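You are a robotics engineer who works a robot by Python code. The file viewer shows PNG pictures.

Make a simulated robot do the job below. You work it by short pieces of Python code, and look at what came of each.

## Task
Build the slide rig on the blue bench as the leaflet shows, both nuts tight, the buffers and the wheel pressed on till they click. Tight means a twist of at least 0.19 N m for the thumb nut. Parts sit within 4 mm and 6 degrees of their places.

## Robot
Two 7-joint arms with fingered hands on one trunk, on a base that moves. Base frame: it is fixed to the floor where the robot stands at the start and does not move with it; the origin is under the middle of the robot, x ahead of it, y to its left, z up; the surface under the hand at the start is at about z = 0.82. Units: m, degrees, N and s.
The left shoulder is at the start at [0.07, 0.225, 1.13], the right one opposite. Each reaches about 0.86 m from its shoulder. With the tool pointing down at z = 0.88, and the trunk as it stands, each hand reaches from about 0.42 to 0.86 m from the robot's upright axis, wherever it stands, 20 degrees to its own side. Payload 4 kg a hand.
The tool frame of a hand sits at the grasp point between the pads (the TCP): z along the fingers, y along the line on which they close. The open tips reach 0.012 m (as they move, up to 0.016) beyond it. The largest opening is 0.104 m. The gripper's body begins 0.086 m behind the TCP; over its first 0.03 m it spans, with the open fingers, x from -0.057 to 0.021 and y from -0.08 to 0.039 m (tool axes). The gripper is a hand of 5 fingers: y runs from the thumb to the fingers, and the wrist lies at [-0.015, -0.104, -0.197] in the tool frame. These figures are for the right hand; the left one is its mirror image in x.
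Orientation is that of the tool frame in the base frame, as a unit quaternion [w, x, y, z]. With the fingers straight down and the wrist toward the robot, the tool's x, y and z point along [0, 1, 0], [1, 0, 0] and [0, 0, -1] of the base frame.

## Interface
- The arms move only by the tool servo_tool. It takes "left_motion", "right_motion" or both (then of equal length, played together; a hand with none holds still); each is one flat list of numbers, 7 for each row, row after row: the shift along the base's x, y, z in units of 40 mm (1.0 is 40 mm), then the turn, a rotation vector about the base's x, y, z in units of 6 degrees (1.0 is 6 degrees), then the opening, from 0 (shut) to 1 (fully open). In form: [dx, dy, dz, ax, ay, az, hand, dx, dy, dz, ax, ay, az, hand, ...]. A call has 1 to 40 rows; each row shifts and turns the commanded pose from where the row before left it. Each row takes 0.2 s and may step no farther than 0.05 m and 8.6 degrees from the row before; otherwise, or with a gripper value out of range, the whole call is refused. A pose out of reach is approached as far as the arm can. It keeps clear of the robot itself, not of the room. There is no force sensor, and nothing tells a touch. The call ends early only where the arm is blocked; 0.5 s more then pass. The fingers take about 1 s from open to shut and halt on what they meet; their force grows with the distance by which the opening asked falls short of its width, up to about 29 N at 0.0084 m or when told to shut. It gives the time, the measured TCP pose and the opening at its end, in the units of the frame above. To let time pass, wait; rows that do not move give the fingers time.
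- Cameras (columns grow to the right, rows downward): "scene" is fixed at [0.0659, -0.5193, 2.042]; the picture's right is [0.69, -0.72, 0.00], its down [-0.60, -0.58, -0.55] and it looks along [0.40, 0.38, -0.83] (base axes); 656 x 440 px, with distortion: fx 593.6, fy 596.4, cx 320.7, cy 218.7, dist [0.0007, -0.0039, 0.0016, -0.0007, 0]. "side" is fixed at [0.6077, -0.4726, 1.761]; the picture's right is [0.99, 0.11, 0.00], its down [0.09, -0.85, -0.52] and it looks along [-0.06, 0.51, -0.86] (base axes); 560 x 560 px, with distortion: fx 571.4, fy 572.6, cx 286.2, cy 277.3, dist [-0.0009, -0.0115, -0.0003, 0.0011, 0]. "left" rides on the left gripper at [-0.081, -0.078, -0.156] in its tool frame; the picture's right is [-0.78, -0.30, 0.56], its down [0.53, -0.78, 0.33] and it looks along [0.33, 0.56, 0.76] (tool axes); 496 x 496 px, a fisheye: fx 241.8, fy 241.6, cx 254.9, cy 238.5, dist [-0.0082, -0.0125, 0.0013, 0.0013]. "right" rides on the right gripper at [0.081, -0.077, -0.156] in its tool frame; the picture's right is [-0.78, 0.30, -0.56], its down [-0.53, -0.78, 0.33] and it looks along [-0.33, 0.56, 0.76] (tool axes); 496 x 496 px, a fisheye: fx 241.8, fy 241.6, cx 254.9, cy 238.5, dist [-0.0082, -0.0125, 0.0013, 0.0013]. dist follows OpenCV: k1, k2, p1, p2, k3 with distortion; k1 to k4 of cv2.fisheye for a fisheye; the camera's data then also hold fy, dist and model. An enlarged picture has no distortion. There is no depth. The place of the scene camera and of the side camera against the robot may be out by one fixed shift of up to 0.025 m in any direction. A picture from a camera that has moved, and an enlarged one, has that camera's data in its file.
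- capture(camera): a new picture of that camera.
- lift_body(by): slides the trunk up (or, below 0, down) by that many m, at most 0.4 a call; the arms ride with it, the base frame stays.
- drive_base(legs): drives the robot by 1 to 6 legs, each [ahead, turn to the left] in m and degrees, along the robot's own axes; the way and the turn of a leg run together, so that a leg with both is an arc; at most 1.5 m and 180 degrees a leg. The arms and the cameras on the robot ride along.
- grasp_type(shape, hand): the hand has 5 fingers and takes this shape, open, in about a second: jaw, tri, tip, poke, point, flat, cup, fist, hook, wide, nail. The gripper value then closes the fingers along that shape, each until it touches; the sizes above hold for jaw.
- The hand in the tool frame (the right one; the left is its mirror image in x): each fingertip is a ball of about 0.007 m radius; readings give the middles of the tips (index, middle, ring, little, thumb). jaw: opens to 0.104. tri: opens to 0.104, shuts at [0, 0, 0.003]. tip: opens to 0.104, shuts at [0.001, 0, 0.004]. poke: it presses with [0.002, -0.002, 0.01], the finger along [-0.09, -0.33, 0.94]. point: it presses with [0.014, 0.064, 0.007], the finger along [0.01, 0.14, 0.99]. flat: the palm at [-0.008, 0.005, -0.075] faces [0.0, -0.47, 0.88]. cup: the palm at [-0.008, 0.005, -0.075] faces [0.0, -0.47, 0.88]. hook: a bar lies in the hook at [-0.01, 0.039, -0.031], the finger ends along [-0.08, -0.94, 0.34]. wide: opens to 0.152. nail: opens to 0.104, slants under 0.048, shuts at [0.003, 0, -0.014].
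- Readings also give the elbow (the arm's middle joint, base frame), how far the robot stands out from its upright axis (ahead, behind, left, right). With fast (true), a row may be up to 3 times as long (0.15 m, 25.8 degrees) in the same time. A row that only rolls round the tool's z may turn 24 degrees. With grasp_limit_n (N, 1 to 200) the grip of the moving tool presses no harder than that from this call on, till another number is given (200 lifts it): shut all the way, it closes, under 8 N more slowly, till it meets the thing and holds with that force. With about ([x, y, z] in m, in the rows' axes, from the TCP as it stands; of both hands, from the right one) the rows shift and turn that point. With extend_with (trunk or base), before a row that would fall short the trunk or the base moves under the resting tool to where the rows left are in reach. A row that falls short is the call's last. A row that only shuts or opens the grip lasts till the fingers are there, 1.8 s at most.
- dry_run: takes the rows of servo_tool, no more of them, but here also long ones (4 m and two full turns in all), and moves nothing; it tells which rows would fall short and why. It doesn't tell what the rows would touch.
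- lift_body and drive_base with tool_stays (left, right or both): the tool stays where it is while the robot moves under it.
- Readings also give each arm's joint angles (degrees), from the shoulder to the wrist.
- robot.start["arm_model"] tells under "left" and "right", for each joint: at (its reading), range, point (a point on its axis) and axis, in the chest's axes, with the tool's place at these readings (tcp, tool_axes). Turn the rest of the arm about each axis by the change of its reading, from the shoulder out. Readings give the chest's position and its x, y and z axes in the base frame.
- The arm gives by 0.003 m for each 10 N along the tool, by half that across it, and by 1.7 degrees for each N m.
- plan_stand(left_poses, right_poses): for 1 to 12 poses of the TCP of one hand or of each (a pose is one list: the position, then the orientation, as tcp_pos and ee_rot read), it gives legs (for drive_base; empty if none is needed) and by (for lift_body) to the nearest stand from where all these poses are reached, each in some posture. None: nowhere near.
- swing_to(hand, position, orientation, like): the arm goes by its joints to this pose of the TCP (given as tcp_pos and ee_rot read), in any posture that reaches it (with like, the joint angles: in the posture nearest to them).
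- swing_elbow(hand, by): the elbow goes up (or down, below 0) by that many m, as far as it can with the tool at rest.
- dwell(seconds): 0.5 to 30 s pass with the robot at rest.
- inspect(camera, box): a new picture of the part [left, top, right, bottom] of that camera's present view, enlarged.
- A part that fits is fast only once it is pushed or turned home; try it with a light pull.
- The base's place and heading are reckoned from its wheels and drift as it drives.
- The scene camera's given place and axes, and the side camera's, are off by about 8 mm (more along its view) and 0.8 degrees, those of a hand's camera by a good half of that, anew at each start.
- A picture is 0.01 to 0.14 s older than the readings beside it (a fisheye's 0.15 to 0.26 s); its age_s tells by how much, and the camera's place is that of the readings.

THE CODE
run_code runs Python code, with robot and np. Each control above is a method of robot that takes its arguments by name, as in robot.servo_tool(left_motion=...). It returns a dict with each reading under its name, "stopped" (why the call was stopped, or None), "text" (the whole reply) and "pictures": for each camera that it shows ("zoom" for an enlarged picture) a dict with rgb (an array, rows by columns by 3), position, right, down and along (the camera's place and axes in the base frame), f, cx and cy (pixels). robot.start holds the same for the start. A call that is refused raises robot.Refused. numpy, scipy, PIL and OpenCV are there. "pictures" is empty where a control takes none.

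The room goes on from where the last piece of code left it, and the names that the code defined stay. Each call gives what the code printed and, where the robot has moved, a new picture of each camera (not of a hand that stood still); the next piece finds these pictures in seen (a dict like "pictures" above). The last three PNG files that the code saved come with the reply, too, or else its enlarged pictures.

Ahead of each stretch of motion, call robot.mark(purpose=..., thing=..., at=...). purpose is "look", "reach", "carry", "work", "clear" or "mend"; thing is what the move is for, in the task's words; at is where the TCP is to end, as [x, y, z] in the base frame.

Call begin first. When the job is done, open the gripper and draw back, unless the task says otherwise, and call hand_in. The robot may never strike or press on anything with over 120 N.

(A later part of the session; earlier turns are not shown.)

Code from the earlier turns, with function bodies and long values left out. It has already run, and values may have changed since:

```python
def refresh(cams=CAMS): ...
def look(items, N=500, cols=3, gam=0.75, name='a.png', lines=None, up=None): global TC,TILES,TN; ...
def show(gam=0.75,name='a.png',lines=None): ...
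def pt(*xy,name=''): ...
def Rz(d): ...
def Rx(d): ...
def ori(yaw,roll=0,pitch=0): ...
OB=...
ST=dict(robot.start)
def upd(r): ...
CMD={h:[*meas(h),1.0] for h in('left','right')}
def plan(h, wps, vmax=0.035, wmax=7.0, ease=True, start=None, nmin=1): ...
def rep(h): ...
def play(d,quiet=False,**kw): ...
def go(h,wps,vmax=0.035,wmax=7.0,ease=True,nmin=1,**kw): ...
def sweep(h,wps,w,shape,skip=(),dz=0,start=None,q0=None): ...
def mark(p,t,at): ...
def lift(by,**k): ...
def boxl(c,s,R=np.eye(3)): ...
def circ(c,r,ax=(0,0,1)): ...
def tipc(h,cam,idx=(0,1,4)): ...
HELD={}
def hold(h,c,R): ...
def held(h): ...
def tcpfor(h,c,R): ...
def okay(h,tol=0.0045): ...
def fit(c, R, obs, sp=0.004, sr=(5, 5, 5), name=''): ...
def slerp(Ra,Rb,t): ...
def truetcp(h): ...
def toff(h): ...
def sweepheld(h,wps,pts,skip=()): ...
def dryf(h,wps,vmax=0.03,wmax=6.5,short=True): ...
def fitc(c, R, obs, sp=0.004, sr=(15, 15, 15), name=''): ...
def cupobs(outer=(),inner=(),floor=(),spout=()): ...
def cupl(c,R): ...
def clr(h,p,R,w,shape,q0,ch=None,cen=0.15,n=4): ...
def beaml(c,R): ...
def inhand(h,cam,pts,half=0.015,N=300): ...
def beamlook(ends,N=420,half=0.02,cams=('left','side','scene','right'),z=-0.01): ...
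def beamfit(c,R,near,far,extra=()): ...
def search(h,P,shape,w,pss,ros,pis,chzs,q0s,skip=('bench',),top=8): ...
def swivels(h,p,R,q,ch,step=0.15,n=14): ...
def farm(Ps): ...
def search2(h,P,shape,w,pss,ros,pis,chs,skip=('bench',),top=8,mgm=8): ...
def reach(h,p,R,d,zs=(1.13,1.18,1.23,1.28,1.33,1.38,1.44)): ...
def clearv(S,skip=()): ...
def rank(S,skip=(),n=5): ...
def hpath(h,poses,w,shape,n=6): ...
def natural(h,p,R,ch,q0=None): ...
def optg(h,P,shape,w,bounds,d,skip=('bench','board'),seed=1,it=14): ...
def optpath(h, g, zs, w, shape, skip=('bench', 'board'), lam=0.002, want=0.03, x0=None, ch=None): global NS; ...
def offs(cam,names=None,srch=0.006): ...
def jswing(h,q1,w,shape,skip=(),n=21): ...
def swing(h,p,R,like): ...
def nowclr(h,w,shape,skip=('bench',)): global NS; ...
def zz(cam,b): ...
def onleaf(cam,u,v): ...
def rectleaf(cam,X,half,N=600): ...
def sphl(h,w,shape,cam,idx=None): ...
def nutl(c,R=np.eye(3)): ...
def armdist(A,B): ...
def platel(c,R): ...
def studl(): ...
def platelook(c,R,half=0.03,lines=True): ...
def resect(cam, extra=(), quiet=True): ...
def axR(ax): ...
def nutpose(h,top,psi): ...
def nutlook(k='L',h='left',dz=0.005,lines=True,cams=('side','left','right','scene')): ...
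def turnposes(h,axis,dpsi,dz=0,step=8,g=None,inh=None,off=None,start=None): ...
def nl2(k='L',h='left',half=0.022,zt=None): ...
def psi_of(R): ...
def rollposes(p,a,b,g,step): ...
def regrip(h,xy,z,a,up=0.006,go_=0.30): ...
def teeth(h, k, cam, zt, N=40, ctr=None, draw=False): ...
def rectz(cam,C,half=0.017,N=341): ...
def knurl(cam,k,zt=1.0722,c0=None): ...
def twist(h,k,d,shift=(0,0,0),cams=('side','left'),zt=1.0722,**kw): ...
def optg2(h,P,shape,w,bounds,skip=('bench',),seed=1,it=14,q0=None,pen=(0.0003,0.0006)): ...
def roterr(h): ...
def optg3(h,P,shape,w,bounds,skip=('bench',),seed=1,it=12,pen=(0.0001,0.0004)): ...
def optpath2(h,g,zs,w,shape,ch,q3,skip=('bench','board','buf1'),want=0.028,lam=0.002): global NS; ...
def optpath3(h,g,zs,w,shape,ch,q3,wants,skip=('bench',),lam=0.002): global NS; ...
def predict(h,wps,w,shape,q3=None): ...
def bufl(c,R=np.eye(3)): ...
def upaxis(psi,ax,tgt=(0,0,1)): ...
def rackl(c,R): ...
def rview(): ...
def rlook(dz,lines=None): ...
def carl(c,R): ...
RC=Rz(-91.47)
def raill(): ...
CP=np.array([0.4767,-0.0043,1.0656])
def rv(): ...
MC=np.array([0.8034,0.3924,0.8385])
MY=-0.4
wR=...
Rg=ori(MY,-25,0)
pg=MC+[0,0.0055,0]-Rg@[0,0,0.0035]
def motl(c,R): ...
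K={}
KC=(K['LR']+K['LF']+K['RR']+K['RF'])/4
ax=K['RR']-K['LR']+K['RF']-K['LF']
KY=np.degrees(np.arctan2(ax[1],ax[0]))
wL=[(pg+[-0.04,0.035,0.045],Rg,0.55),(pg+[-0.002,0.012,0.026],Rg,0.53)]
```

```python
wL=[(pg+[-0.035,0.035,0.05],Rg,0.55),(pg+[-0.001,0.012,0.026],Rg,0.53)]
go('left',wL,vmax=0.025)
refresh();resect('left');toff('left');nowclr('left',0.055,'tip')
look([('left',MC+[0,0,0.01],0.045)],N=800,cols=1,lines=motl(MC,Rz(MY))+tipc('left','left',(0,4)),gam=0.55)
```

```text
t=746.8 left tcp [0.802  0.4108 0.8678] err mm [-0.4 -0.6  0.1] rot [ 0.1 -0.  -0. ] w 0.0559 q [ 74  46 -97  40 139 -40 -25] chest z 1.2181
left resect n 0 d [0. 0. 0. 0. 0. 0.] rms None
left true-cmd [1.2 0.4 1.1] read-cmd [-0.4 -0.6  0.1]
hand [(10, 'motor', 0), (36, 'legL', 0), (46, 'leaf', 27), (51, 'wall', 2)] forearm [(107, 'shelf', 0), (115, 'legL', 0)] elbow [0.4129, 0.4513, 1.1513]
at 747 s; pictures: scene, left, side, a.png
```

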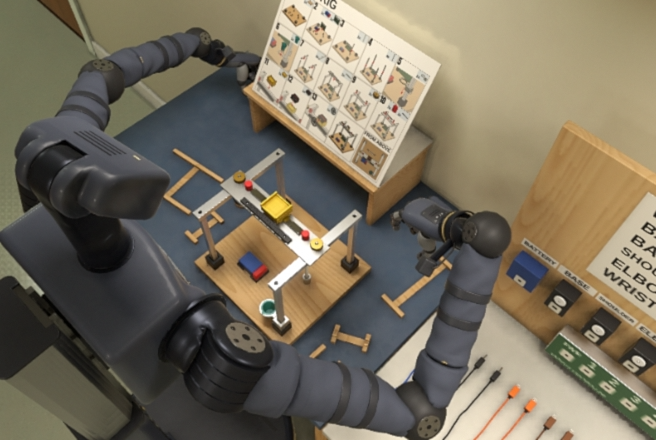

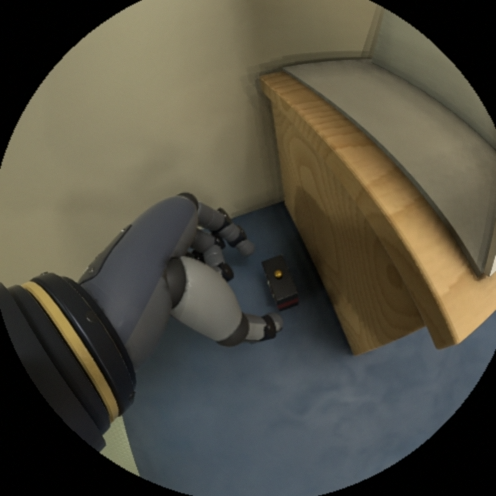

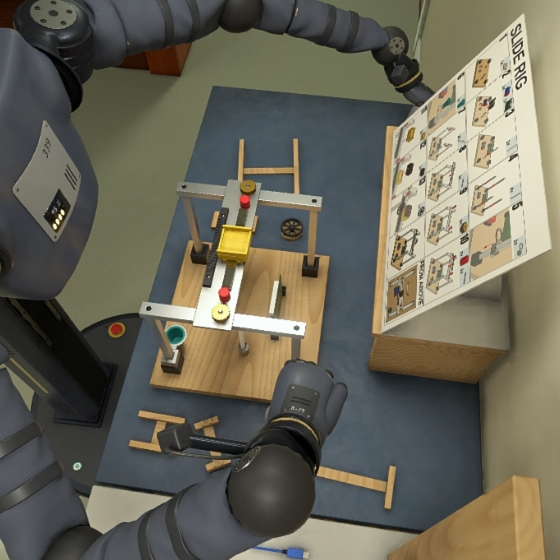

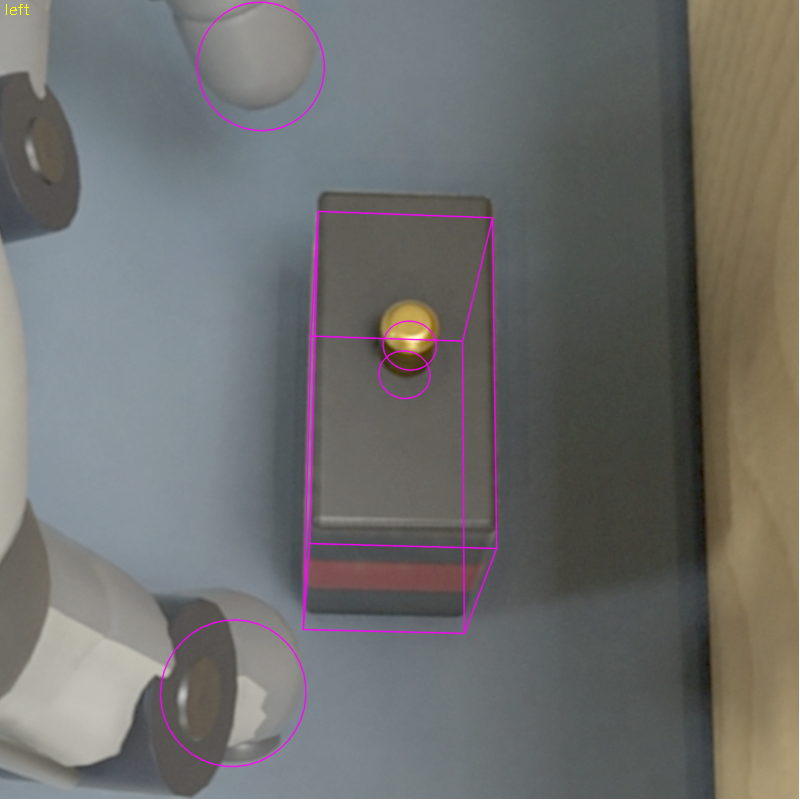

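```python
hx,hy,hz=0.0195,0.00985,0.0175
obs=[((319,192),(hx,hy,hz)),((492,197),(hx,-hy,hz)),((312,526),(-hx,hy,hz)),((496,529),(-hx,-hy,hz)),((306,613),(-hx,hy,-hz)),((464,616),(-hx,-hy,-hz)),((409,327),(0,0,0.025))]
mf,Mf=fit(MC,Rz(MY),obs,sp=0.002,sr=(0.3,0.3,2))
off=truetcp('left')[0]-CMD['left'][0]
mcmd=mf-off;print(mcmd)
Rg=ori(np.degrees(np.arctan2(Mf[1,0],Mf[0,0])),-25,0)
pg=mcmd+Mf@[0,0.0052,0.0005]-Rg@[0,0.0,0.004]
mark('reach','motor',pg)
go('left',[(pg,Rg,0.5)],vmax=0.01,nmin=3)
refresh();toff('left');print(ST['left_fingertips'])
look([('left',MC+[0,0,0.005],0.045)],N=800,cols=1,lines=motl(mf,Mf)+tipc('left','left',(0,4)),gam=0.55)
```

```text
fit [0.8052 0.3924 0.8395] shift [ 1.8 -0.   1. ] rot [-0.  -0.   0.2] sd [0.4 0.1 0.9] [0.2 0.3 0.4] res [-0.1  0.1 -0.  -0.2 -0.1 -0.1  0.2  0.1  0.1  0.  -0.2  0.   0.   0.2  0.  -0.  -0.2  0.  -0.  -0.1 -0. ]
[0.804  0.3919 0.8384]
t=748.1 left tcp [0.8057 0.3993 0.8436] err mm [1.7 0.5 1.1] rot [ 0.1 -0.  -0.2] w 0.0518 q [ 70  44 -95  36 139 -38 -27] chest z 1.2181
left true-cmd [2.1 1.4 0.6] read-cmd [1.7 0.5 1.1]
[[0.0001, 0.0327, 0.0044], [0.0083, -0.0044, -0.0468], [0.0252, -0.0072, -0.0545], [0.0362, -0.0085, -0.0606], [0.0, -0.0344, 0.0031]]
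at 748 s; pictures: scene, left, side, a.png
```

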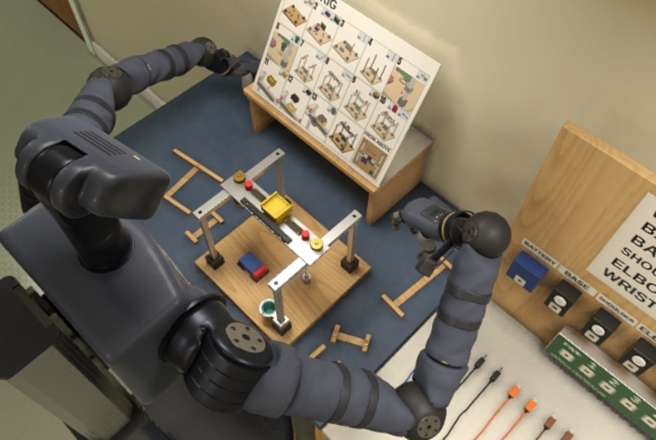

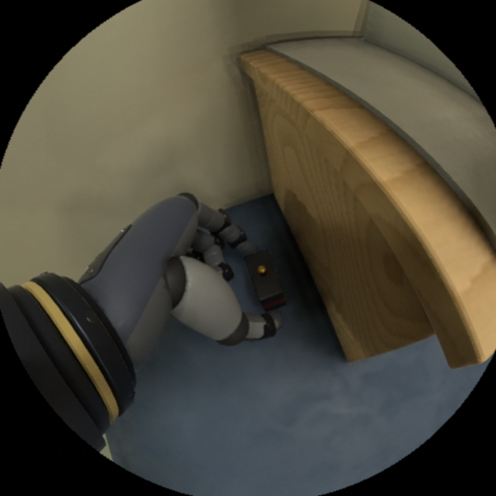

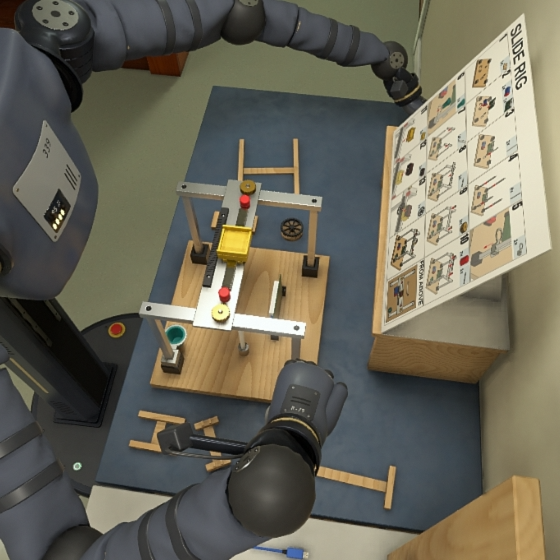

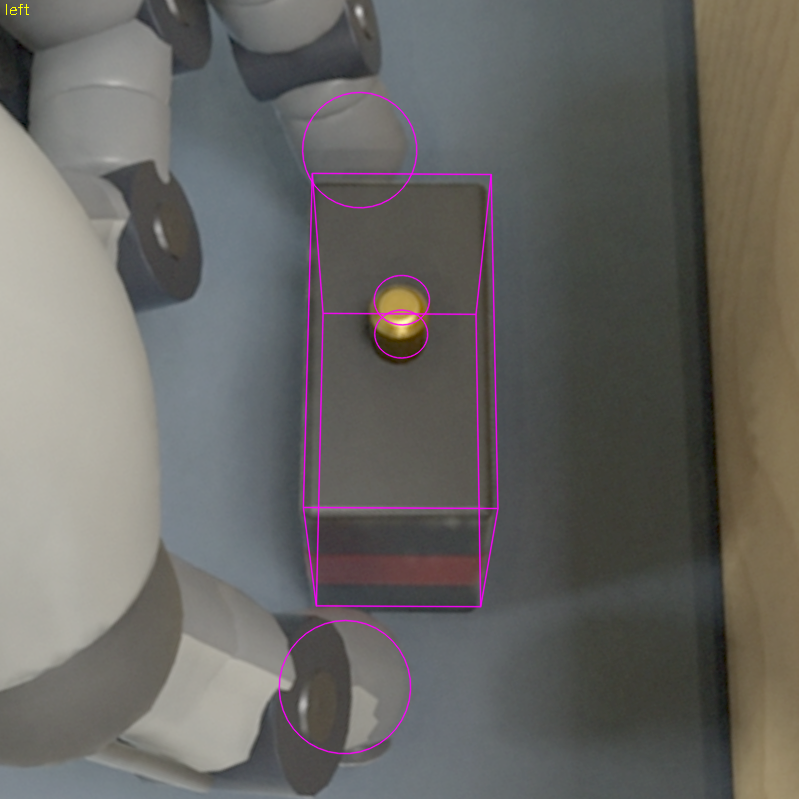

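```python
obs=[((310,183),(hx,hy,hz)),((488,184),(hx,-hy,hz)),((302,514),(-hx,hy,hz)),((494,515),(-hx,-hy,hz)),((315,608),(-hx,hy,-hz)),((479,610),(-hx,-hy,-hz)),((399,311),(0,0,0.025))]
mf,Mf=fit(mf,Mf,obs,sp=0.0015,sr=(0.3,0.3,2))
pt_,Rt_=truetcp('left')
for i in(0,4): print(((Mf.T@(pt_+Rt_@np.array(ST['left_fingertips'][i])-mf))*1000).round(1))
```

```text
fit [0.8052 0.3925 0.8377] shift [-0.1  0.2 -1.8] rot [-0.1 -0.1  0. ] sd [0.3 0.1 0.8] [0.2 0.3 0.4] res [ 0.1 -0.1  0.1  0.1  0.   0.1  0.   0.   0.   0.  -0.1  0.  -0.2 -0.  -0.1 -0.1  0.1 -0.   0.  -0.   0. ]
[33.7  5.8  1.3]
[-33.4   6.5   2.8]
at 748 s; pictures: none, as the robot has not moved
```

```python
okay('left')
pg=pg+[0,-0.0008,-0.0005]
play({'left':[(pg,Rg,0.5),(pg,Rg,0.5),(pg,Rg,0.0)]},grasp_limit_n=12)
refresh();toff('left');print(ST['left_fingertips'])
look([('left',MC+[0,0,0.005],0.045)],N=800,cols=1,lines=motl(mf,Mf)+tipc('left','left',(0,4)),gam=0.55)
```

```text
t=750.1 left tcp [0.8041 0.3998 0.8427] err mm [0.1 1.8 0.7] rot [ 0.1 -0.  -0.2] w 0.0349 q [ 70  44 -95  37 139 -38 -27] chest z 1.2181
left true-cmd [ 0.7 -0.4  0.3] read-cmd [0.1 1.8 0.7]
[[-0.0007, 0.0232, 0.003], [0.0085, -0.0039, -0.0531], [0.0249, -0.0074, -0.0607], [0.0356, -0.0066, -0.0661], [0.0, -0.0265, 0.0029]]
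at 750 s; pictures: scene, left, side, a.png
```

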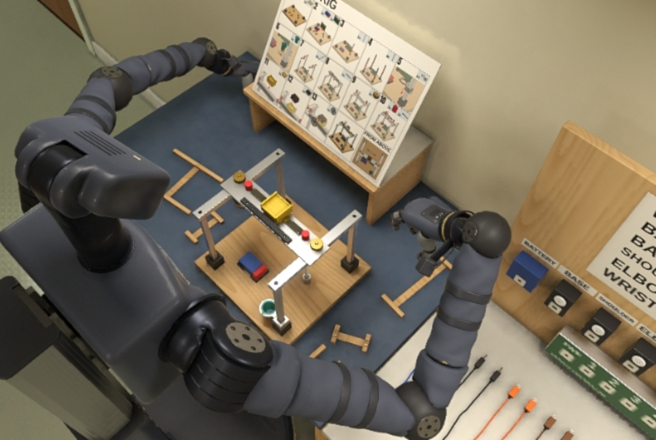

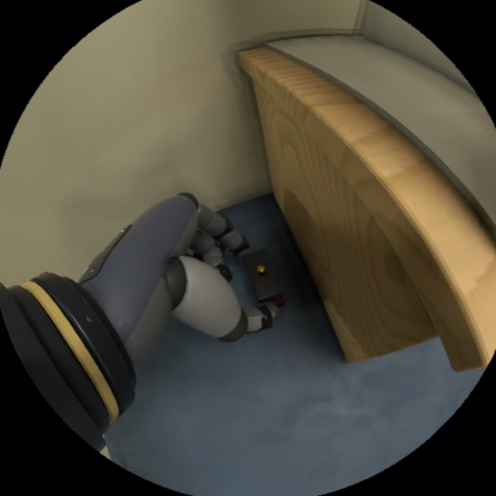

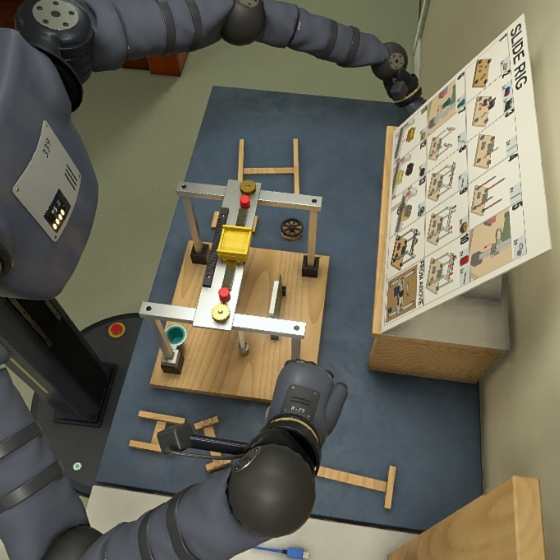

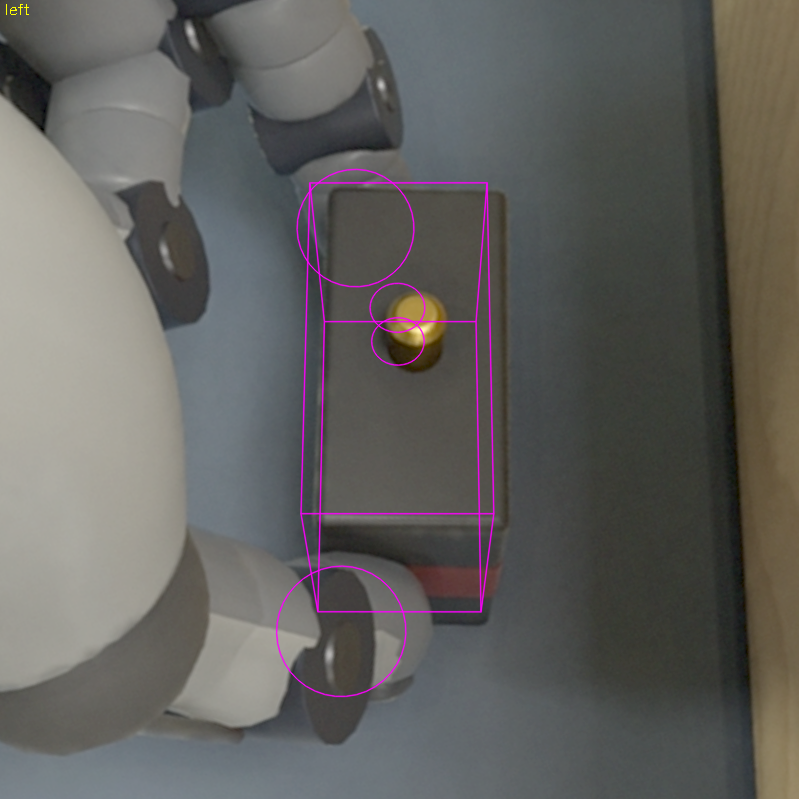

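```python
obs=[((328,190),(hx,hy,hz)),((507,192),(hx,-hy,hz)),((317,523),(-hx,hy,hz)),((509,526),(-hx,-hy,hz)),((490,625),(-hx,-hy,-hz)),((416,317),(0,0,0.025))]
mf,Mf=fit(mf,Mf,obs,sp=0.0015,sr=(1,1,2))
pt_,Rt_=truetcp('left')
for i in(0,4): print(((Mf.T@(pt_+Rt_@np.array(ST['left_fingertips'][i])-mf))*1000).round(1))
HELD['left']=(Rt_.T@(mf-pt_),Rt_.T@Mf);print(HELD['left'])
del OB['motor']
RM=Rz(KY)@Rx(90)   # motor x along the rail, its +y up
print(RM.round(2))
MP=np.array([KC[0],KC[1],1.078+0.00985])
pH,RH=tcpfor('left',MP+[0,0,0.0089+0.006],RM);print(pH,RH.round(2))
mark('carry','motor',pH)
wL=[(pg+[-0.002,0.008,0.02],Rg,0),(pg+[-0.05,0.04,0.055],Rg,0),(np.array([0.66,0.42,0.915]),Rg,0)]
sweep('left',wL,0.04,'tip',skip=('bench',));sweepheld('left',wL,[(x,0,z,0.0125) for x in(-0.012,0.012) for z in(-0.01,0.016)],skip=('bench',))
go('left',wL,vmax=0.022)
refresh();c,R=held('left')
look([('left',c+[0,0,0.005],0.045),('side',c,0.045),('scene',c,0.045)],N=460,cols=3,lines=motl(c,R),gam=0.55)
```

```text
fit [0.8037 0.3909 0.8381] shift [-1.4 -1.7  0.4] rot [ 0.7  0.4 -0.8] sd [0.4 0.2 0.8] [0.5 0.5 0.4] res [ 0.  -0.   0.  -0.1  0.1 -0.1  0.1  0.1  0.   0.1 -0.1  0.   0.1 -0.1  0.  -0.2 -0.  -0.1]
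[24.2  5.1  1.8]
[-25.5   5.4   1.5]
(array([-0.0044, -0.001 ,  0.0067]), array([[-0.006 ,  0.9027, -0.4301],
       [ 1.    ,  0.0073,  0.0012],
       [ 0.0043, -0.4301, -0.9028]]))
[[-0.03  0.   -1.  ]
 [-1.   -0.    0.03]
 [ 0.    1.    0.  ]]
[ 0.4723 -0.0059  1.1096] [[ 0.43 -0.03  0.9 ]
 [-0.   -1.   -0.03]
 [ 0.9   0.01 -0.43]]
sweep left clear (0.0332, 'legL', 0, 0) margin 40 err 0.0 q [ 40.  76. -52.  87. 103. -39.   4.]
held clear (0.0188, 'legL', 1, 0)
t=752.5 left tcp [0.6615 0.4215 0.9155] err mm [1.5 1.5 0.5] rot [ 0.2 -0.1 -0.2] w 0.0349 q [  84   78 -106   86  119  -30   -4] chest z 1.2189
at 753 s; pictures: scene, left, side, a.png
```

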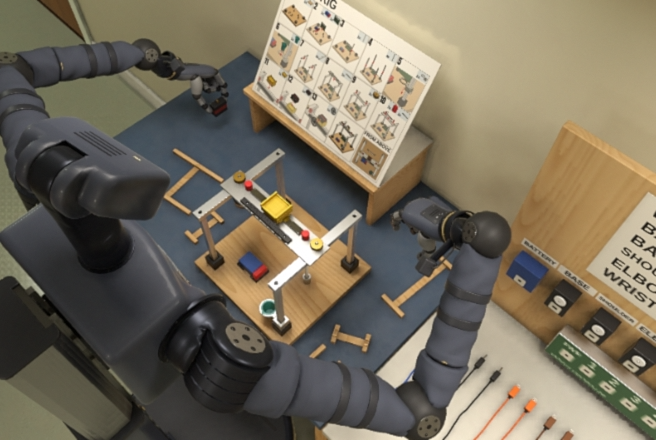

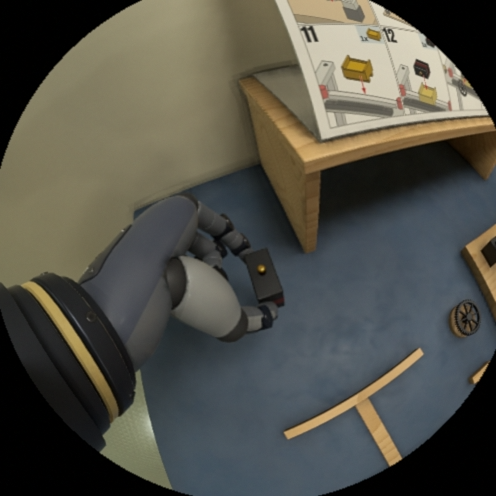

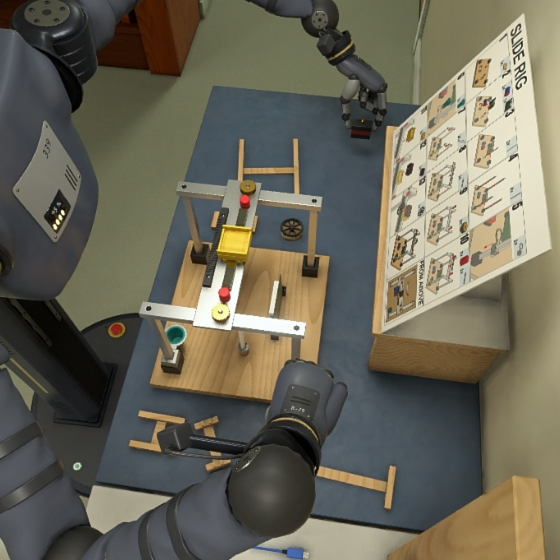

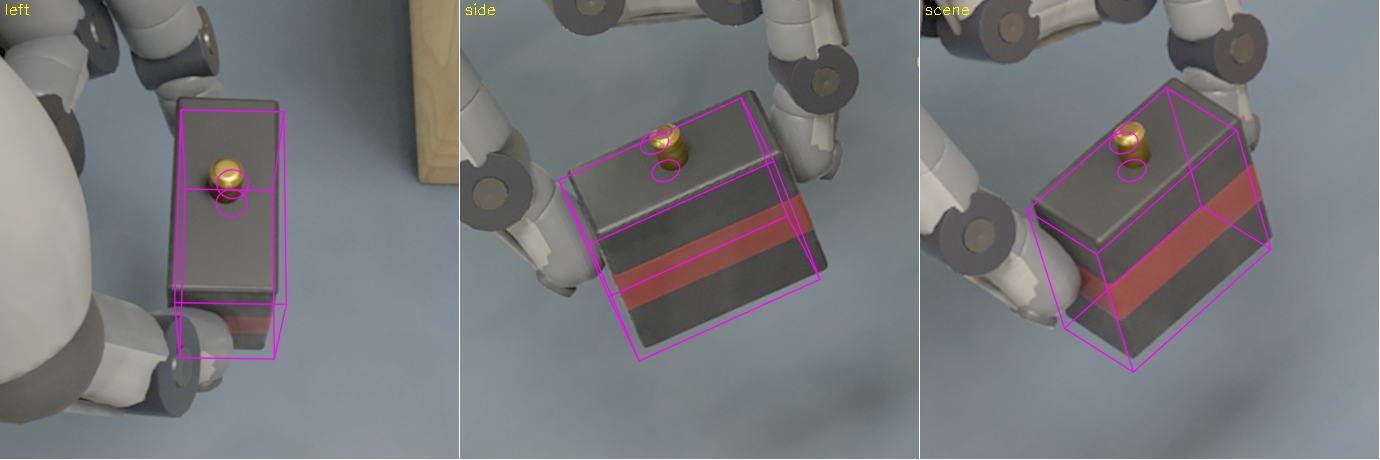

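```python
lift(0.222,tool_stays='right');rep('left');rep('right')
R0=CMD['left'][1]
def mpath(mid,fr):
    return [(np.array(m),slerp(R0,RH,f),0) for m,f in zip(mid,fr)]+[(pH+[0,0.004,0.02],RH,0),(pH,RH,0)]
for mid,fr in [([(0.62,0.25,1.15),(0.55,0.09,1.15)],(0.4,0.8)),([(0.62,0.25,1.14),(0.54,0.08,1.14)],(0.3,0.7)),([(0.60,0.22,1.14),(0.52,0.07,1.14)],(0.55,0.9))]:
    wL=mpath(mid,fr)
    sweep('left',wL[:-1],0.04,'tip',skip=('bench',));predict('left',wL,0.04,'tip');dryf('left',wL)
```

```text
chest 1.2189 -> 1.4405
t=756.3 left tcp [0.6618 0.4208 1.1374] err mm [1.8 0.8 0.4] rot [ 0.2 -0.1 -0.3] w 0.0351 q [  86   77 -108   86  120  -29   -4] chest z 1.4405
t=756.3 right tcp [ 0.5913 -0.2449  1.0867] err mm [1.3 0.1 1.7] rot [-0.2 -0.2  0.3] w 0.0569 q [ 19  39 -12  95  83 -85 -64] chest z 1.4405
sweep left clear (0.0306, 'carr', 0, 15) margin 5 err 0.0 q [ 22.  39. -83. 137. -30. -55. -12.]
[0.62 0.25 1.15] [  77.   76. -104.  123.   19.  -25.   53.] [(268, 'nutL', 0), (274, 'studL', 0)]
[0.55 0.09 1.15] [  65.   55. -108.  138.  -21.  -53.   37.] [(176, 'nutL', 0), (178, 'psNL', 0)]
[ 0.472 -0.002  1.13 ] [  57.   34. -117.  137.  -34.  -71.   16.] [(141, 'beamL', 0), (141, 'psNL', 0)]
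[ 0.472 -0.006  1.11 ] [  55.   33. -118.  134.  -36.  -70.   18.] [(122, 'beamL', 0), (123, 'psNL', 0)]
22 every row is in reach
sweep left clear (0.0306, 'carr', 0, 15) margin 5 err 0.0 q [ 25.  39. -85. 137. -31. -56. -10.]
[0.62 0.25 1.14] [  79.   75. -106.  121.   26.  -26.   60.] [(267, 'nutL', 0), (273, 'studL', 0)]
[0.54 0.08 1.14] [  65.   51. -109.  138.  -18.  -60.   47.] [(174, 'psNL', 0), (174, 'nutL', 0)]
[ 0.472 -0.002  1.13 ] [  61.   32. -121.  137.  -34.  -73.   20.] [(141, 'beamL', 0), (141, 'psNL', 0)]
[ 0.472 -0.006  1.11 ] [  59.   31. -122.  134.  -36.  -72.   22.] [(122, 'beamL', 0), (123, 'psNL', 0)]
21 every row is in reach
sweep left clear (0.0306, 'carr', 0, 15) margin 5 err 0.0 q [ 20.  39. -81. 137. -30. -54. -13.]
[0.6  0.22 1.14] [ 65.  75. -97. 128.  -2. -28.  52.] [(232, 'nutL', 0), (239, 'top', 0)]
[0.52 0.07 1.14] [  56.   52. -106.  139.  -29.  -55.   24.] [(157, 'psNL', 0), (157, 'beamL', 0)]
[ 0.472 -0.002  1.13 ] [  51.   36. -111.  137.  -34.  -68.   11.] [(141, 'beamL', 0), (141, 'psNL', 0)]
[ 0.472 -0.006  1.11 ] [  49.   35. -112.  134.  -37.  -67.   13.] [(122, 'beamL', 0), (123, 'psNL', 0)]
22 every row is in reach
at 756 s; pictures: scene, left, side
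```

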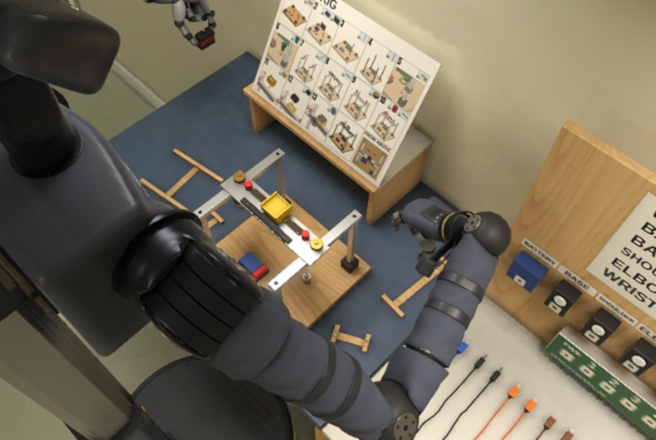

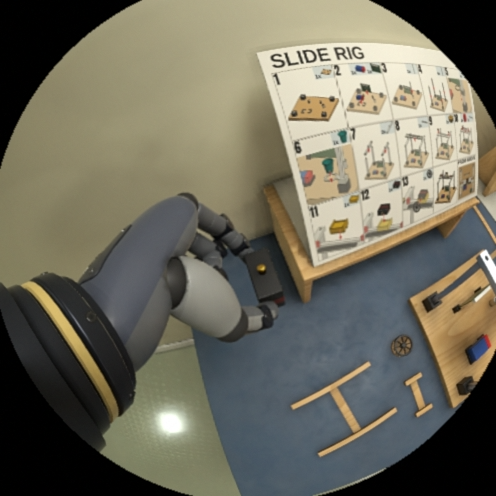

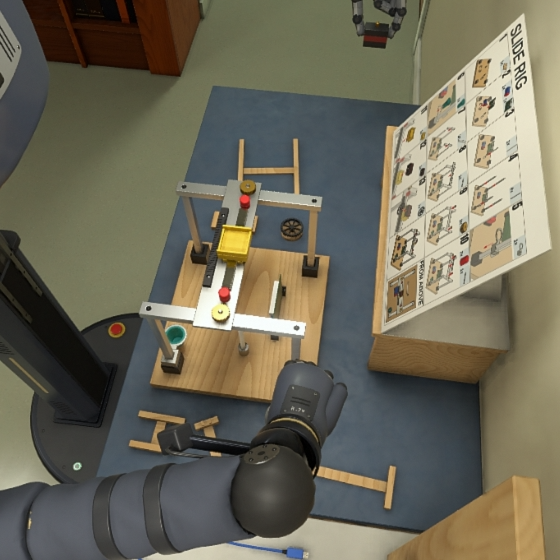

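```python
wL=mpath([(0.62,0.25,1.15),(0.55,0.09,1.15)],(0.38,0.78))
go('left',wL,vmax=0.028,wmax=6)
rview();c,R=held('left');nowclr('left',0.04,'tip')
def pocket(): return boxl(KC-[0,0,0.00445],[0.0405,0.0374,0.0089],Rz(KY))
look([(cam,KC+[0,0,0.008],0.038) for cam in ('left','right','side','scene')],N=680,cols=2,gam=0.6,lines=motl(c,R))
```

```text
t=761.4 left tcp [ 0.4755 -0.005   1.1084] err mm [ 3.2  0.9 -1.2] rot [-0.1  0.1  0.2] w 0.0351 q [  56   32 -119  133  -36  -70   20] chest z 1.4404
left resect n 9 d [-0.03  0.41 -1.47 -0.   -0.01  0.15] rms 0.03
right resect n 15 d [ 0.67 -0.14 -0.91 -0.12 -0.06  0.01] rms 0.04
left true-cmd [1.7 1.9 0.2] read-cmd [ 3.2  0.9 -1.2]
hand [(10, 'carr', 0), (30, 'rail', 0), (35, 'rack', 1), (38, 'top', 0)] forearm [(120, 'beamL', 0), (121, 'psNL', 0)] elbow [0.4147, 0.3866, 1.2737]
at 761 s; pictures: scene, left, side, a.png
```

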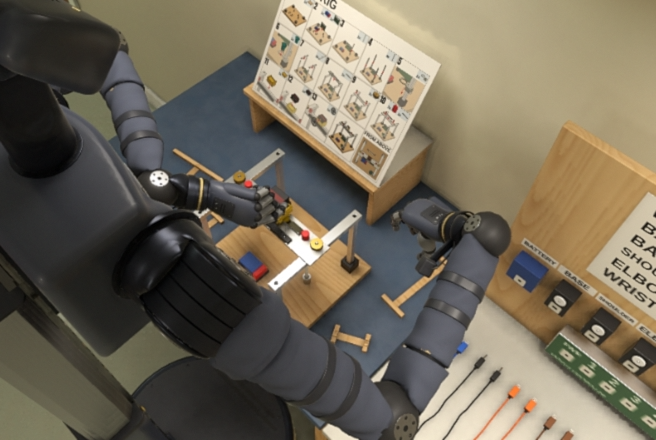

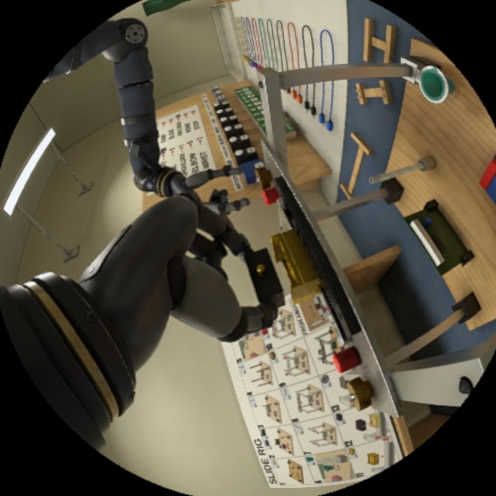

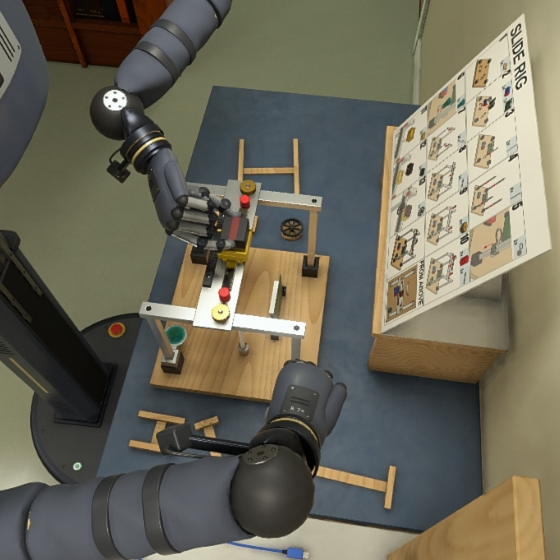

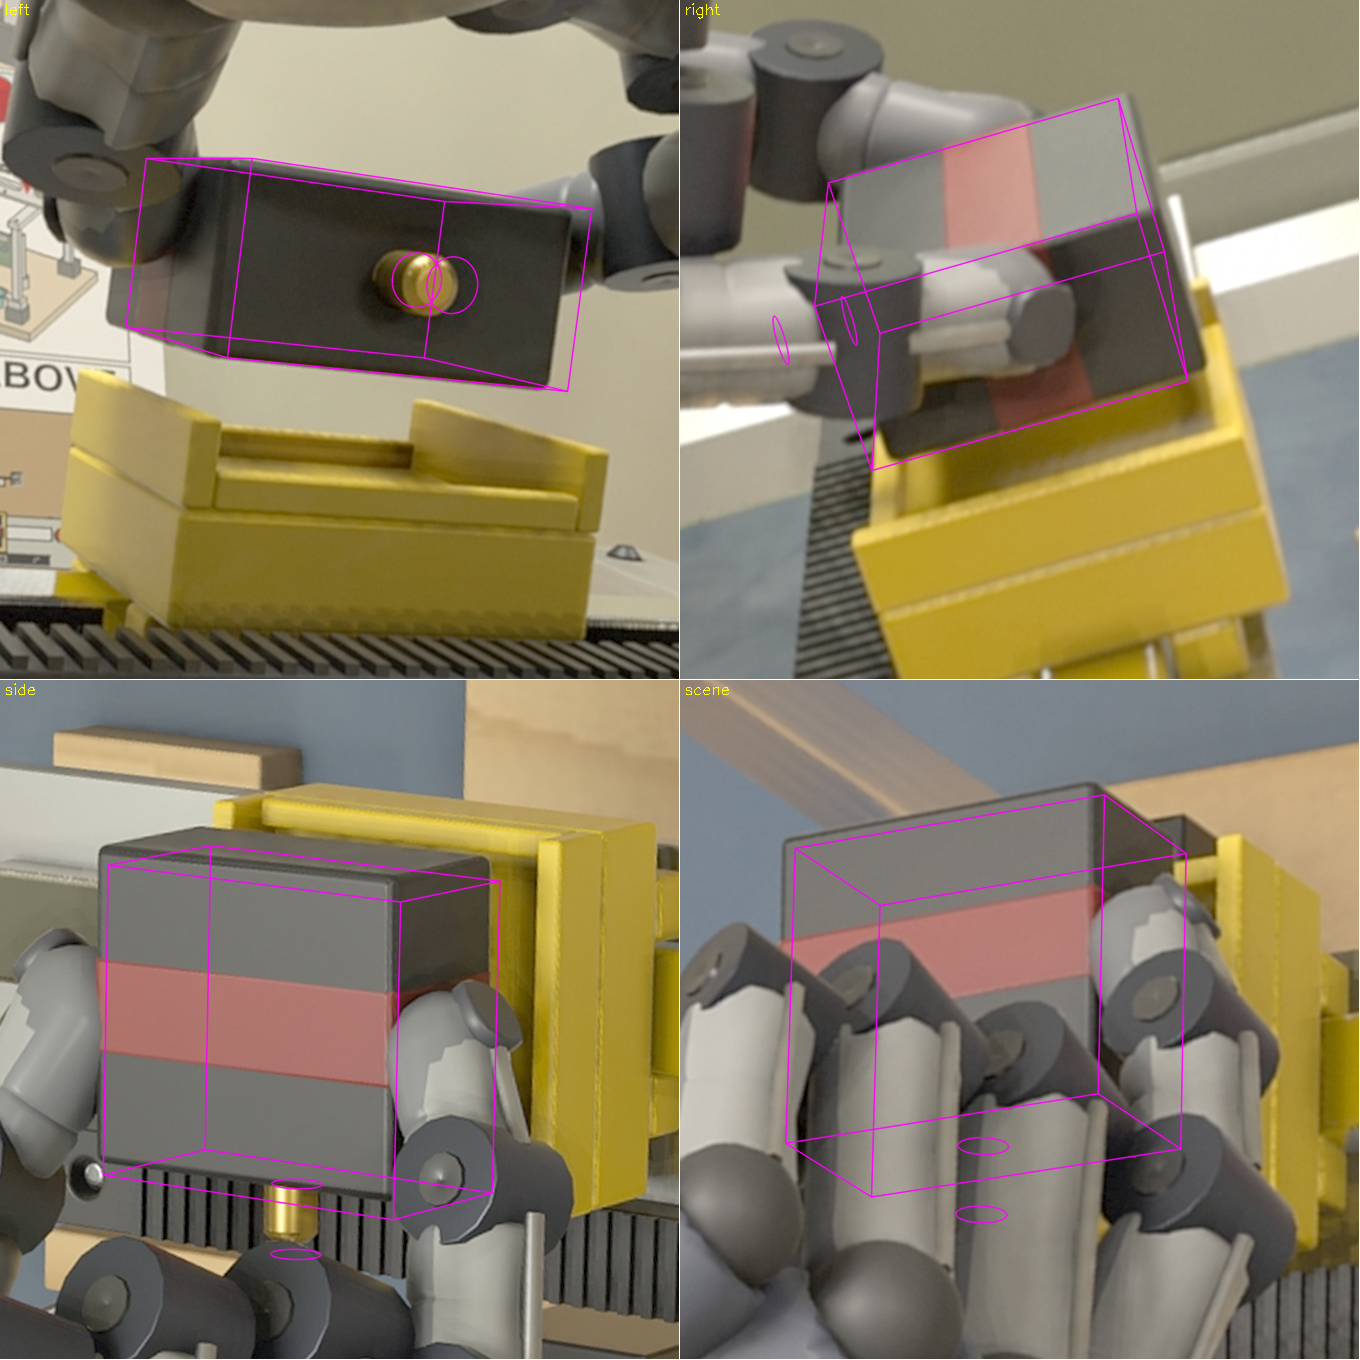

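```python
obs=[((235,170),(-hx,hy,hz)),((572,207),(hx,hy,hz)),((210,357),(-hx,-hy,hz)),((549,388),(hx,-hy,hz)),((107,323),(-hx,-hy,-hz)),
((1132,93),(-hx,hy,-hz)),((1153,207),(hx,hy,-hz)),((1207,369),(hx,-hy,-hz)),((890,460),(hx,-hy,hz)),((841,176),(-hx,hy,hz)),
((99,848),(-hx,hy,-hz)),((392,884),(hx,hy,-hz)),((388,1200),(hx,hy,hz)),((97,1155),(-hx,hy,hz)),((490,858),(hx,-hy,-hz)),((200,827),(-hx,-hy,-hz)),((784,838),(-hx,hy,-hz)),((1093,782),(hx,hy,-hz))]
cf,Rf=fit(c,R,obs)
print((cf-MP)*1000)
show(gam=0.6,lines=motl(cf,Rf)+boxl(KC-[0,0,0.00445],[0.0466,0.0427,0.0089],Rz(KY)))
```

```text
fit [ 0.4784 -0.0038  1.1025] shift [ 1.9  1.2 -0.2] rot [-0.2 -0.4  0.4] sd [0.1 0.1 0.1] [0.2 0.3 0.2] res [ 0.   0.2  0.9 -0.  -0.  -0.2 -0.   0.  -0.2  0.   0.1 -0.3 -0.1 -0.3 -0.3 -0.   0.1  0.2  0.2  0.1  0.3 -0.2 -0.1 -0.1  0.1 -0.1 -0.3  0.2 -0.1 -0.3 -0.
  0.   0.   0.2  0.2  0.1  0.   0.2  0.1 -0.3 -0.   0.1 -0.3 -0.   0.  -0.1 -0.1 -0.1  0.2 -0.1  0.   0.2 -0.   0.1]
[ 1.9223  1.2254 14.6536]
at 761 s; pictures: a.png
```

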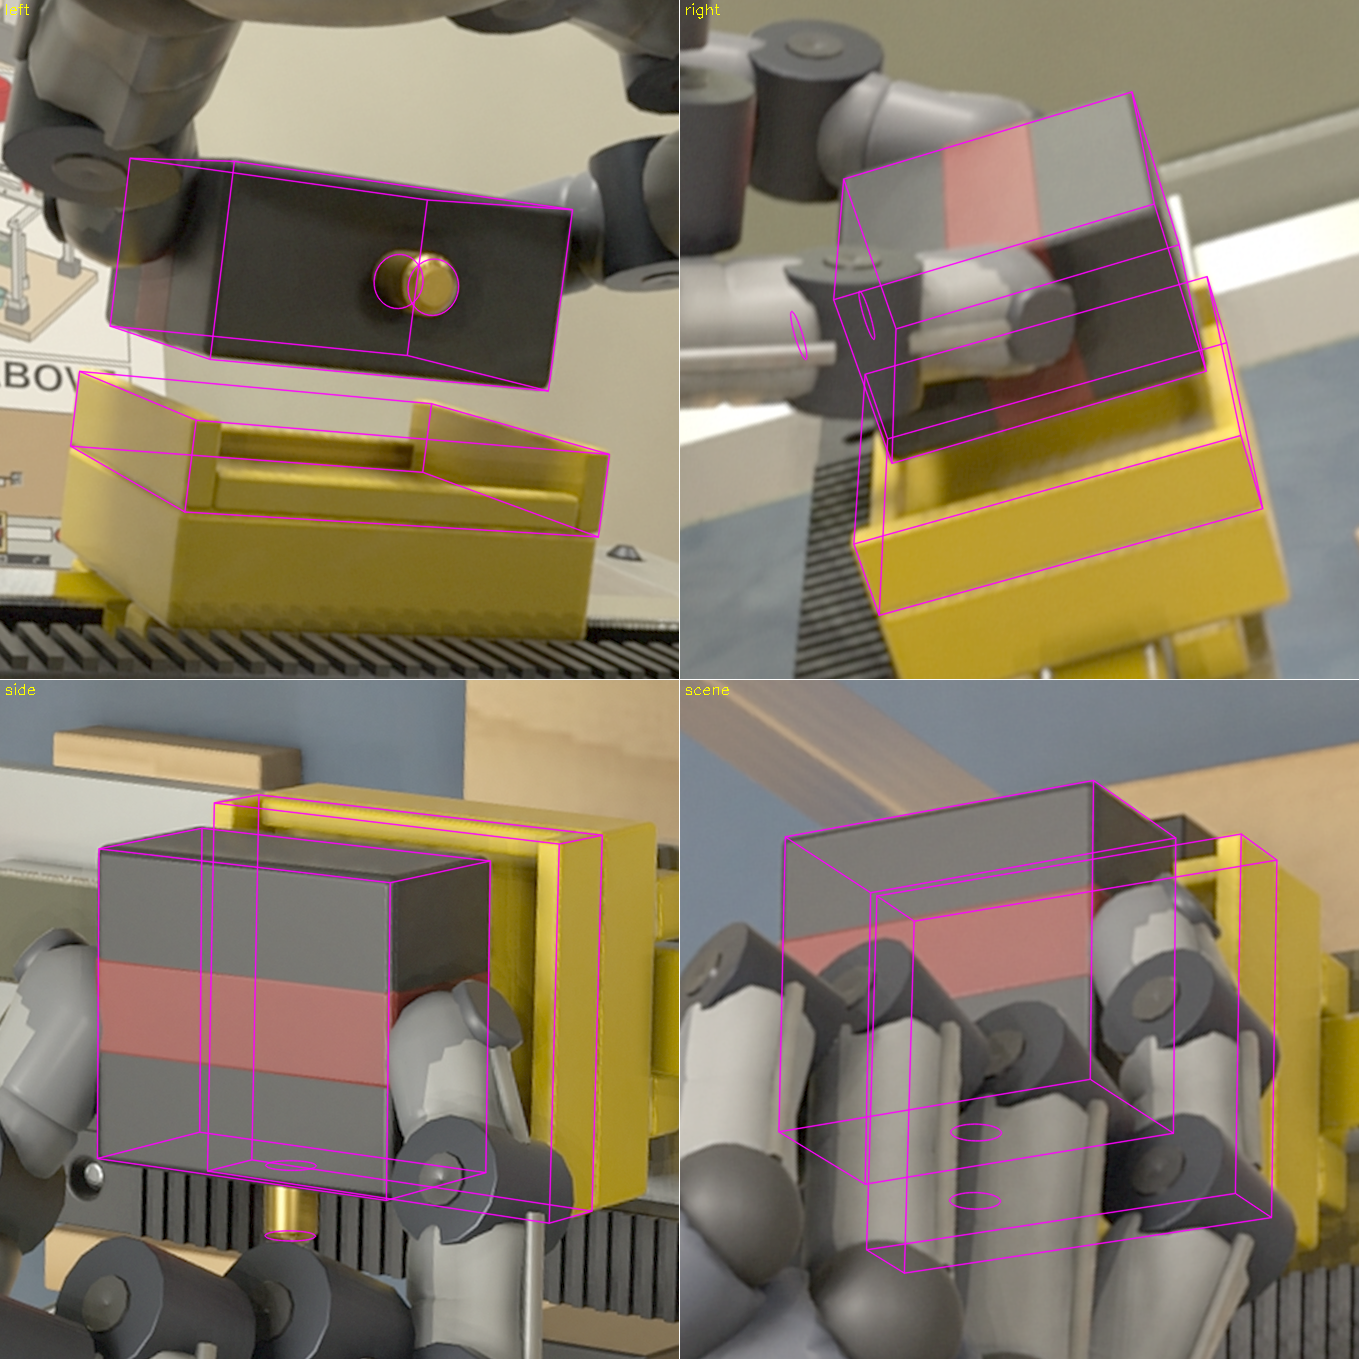

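```python
hold('left',cf,Rf)
p1,R1=tcpfor('left',MP+[0.0005,0.0003,0.0089+0.0018],RM)
go('left',[(p1,R1,0)],vmax=0.002,nmin=3)
def mlook(c,half=0.034): look([(cam,c+[0,0,-0.003],half) for cam in ('left','right','side','scene')],N=680,cols=2,gam=0.6,lines=motl(c,RM)+boxl(KC-[0,0,0.00445],[0.0466,0.0427,0.0089],Rz(KY)))
rview();mlook(MP+[0,0,0.0107])
```

```text
t=762.4 left tcp [ 0.4732 -0.0078  1.1047] err mm [ 2.2 -1.  -1. ] rot [0.  0.1 0.1] w 0.0351 q [  56   32 -119  133  -35  -70   19] chest z 1.4404
left resect n 9 d [ 0.54  0.58 -1.13 -0.01  0.08  0.01] rms 0.04
right resect n 15 d [ 0.63  0.42 -1.03 -0.11 -0.04  0.02] rms 0.03
left true-cmd [ 3.1 -0.3  1. ] read-cmd [ 2.2 -1.  -1. ]
at 762 s; pictures: scene, left, side, a.png
```

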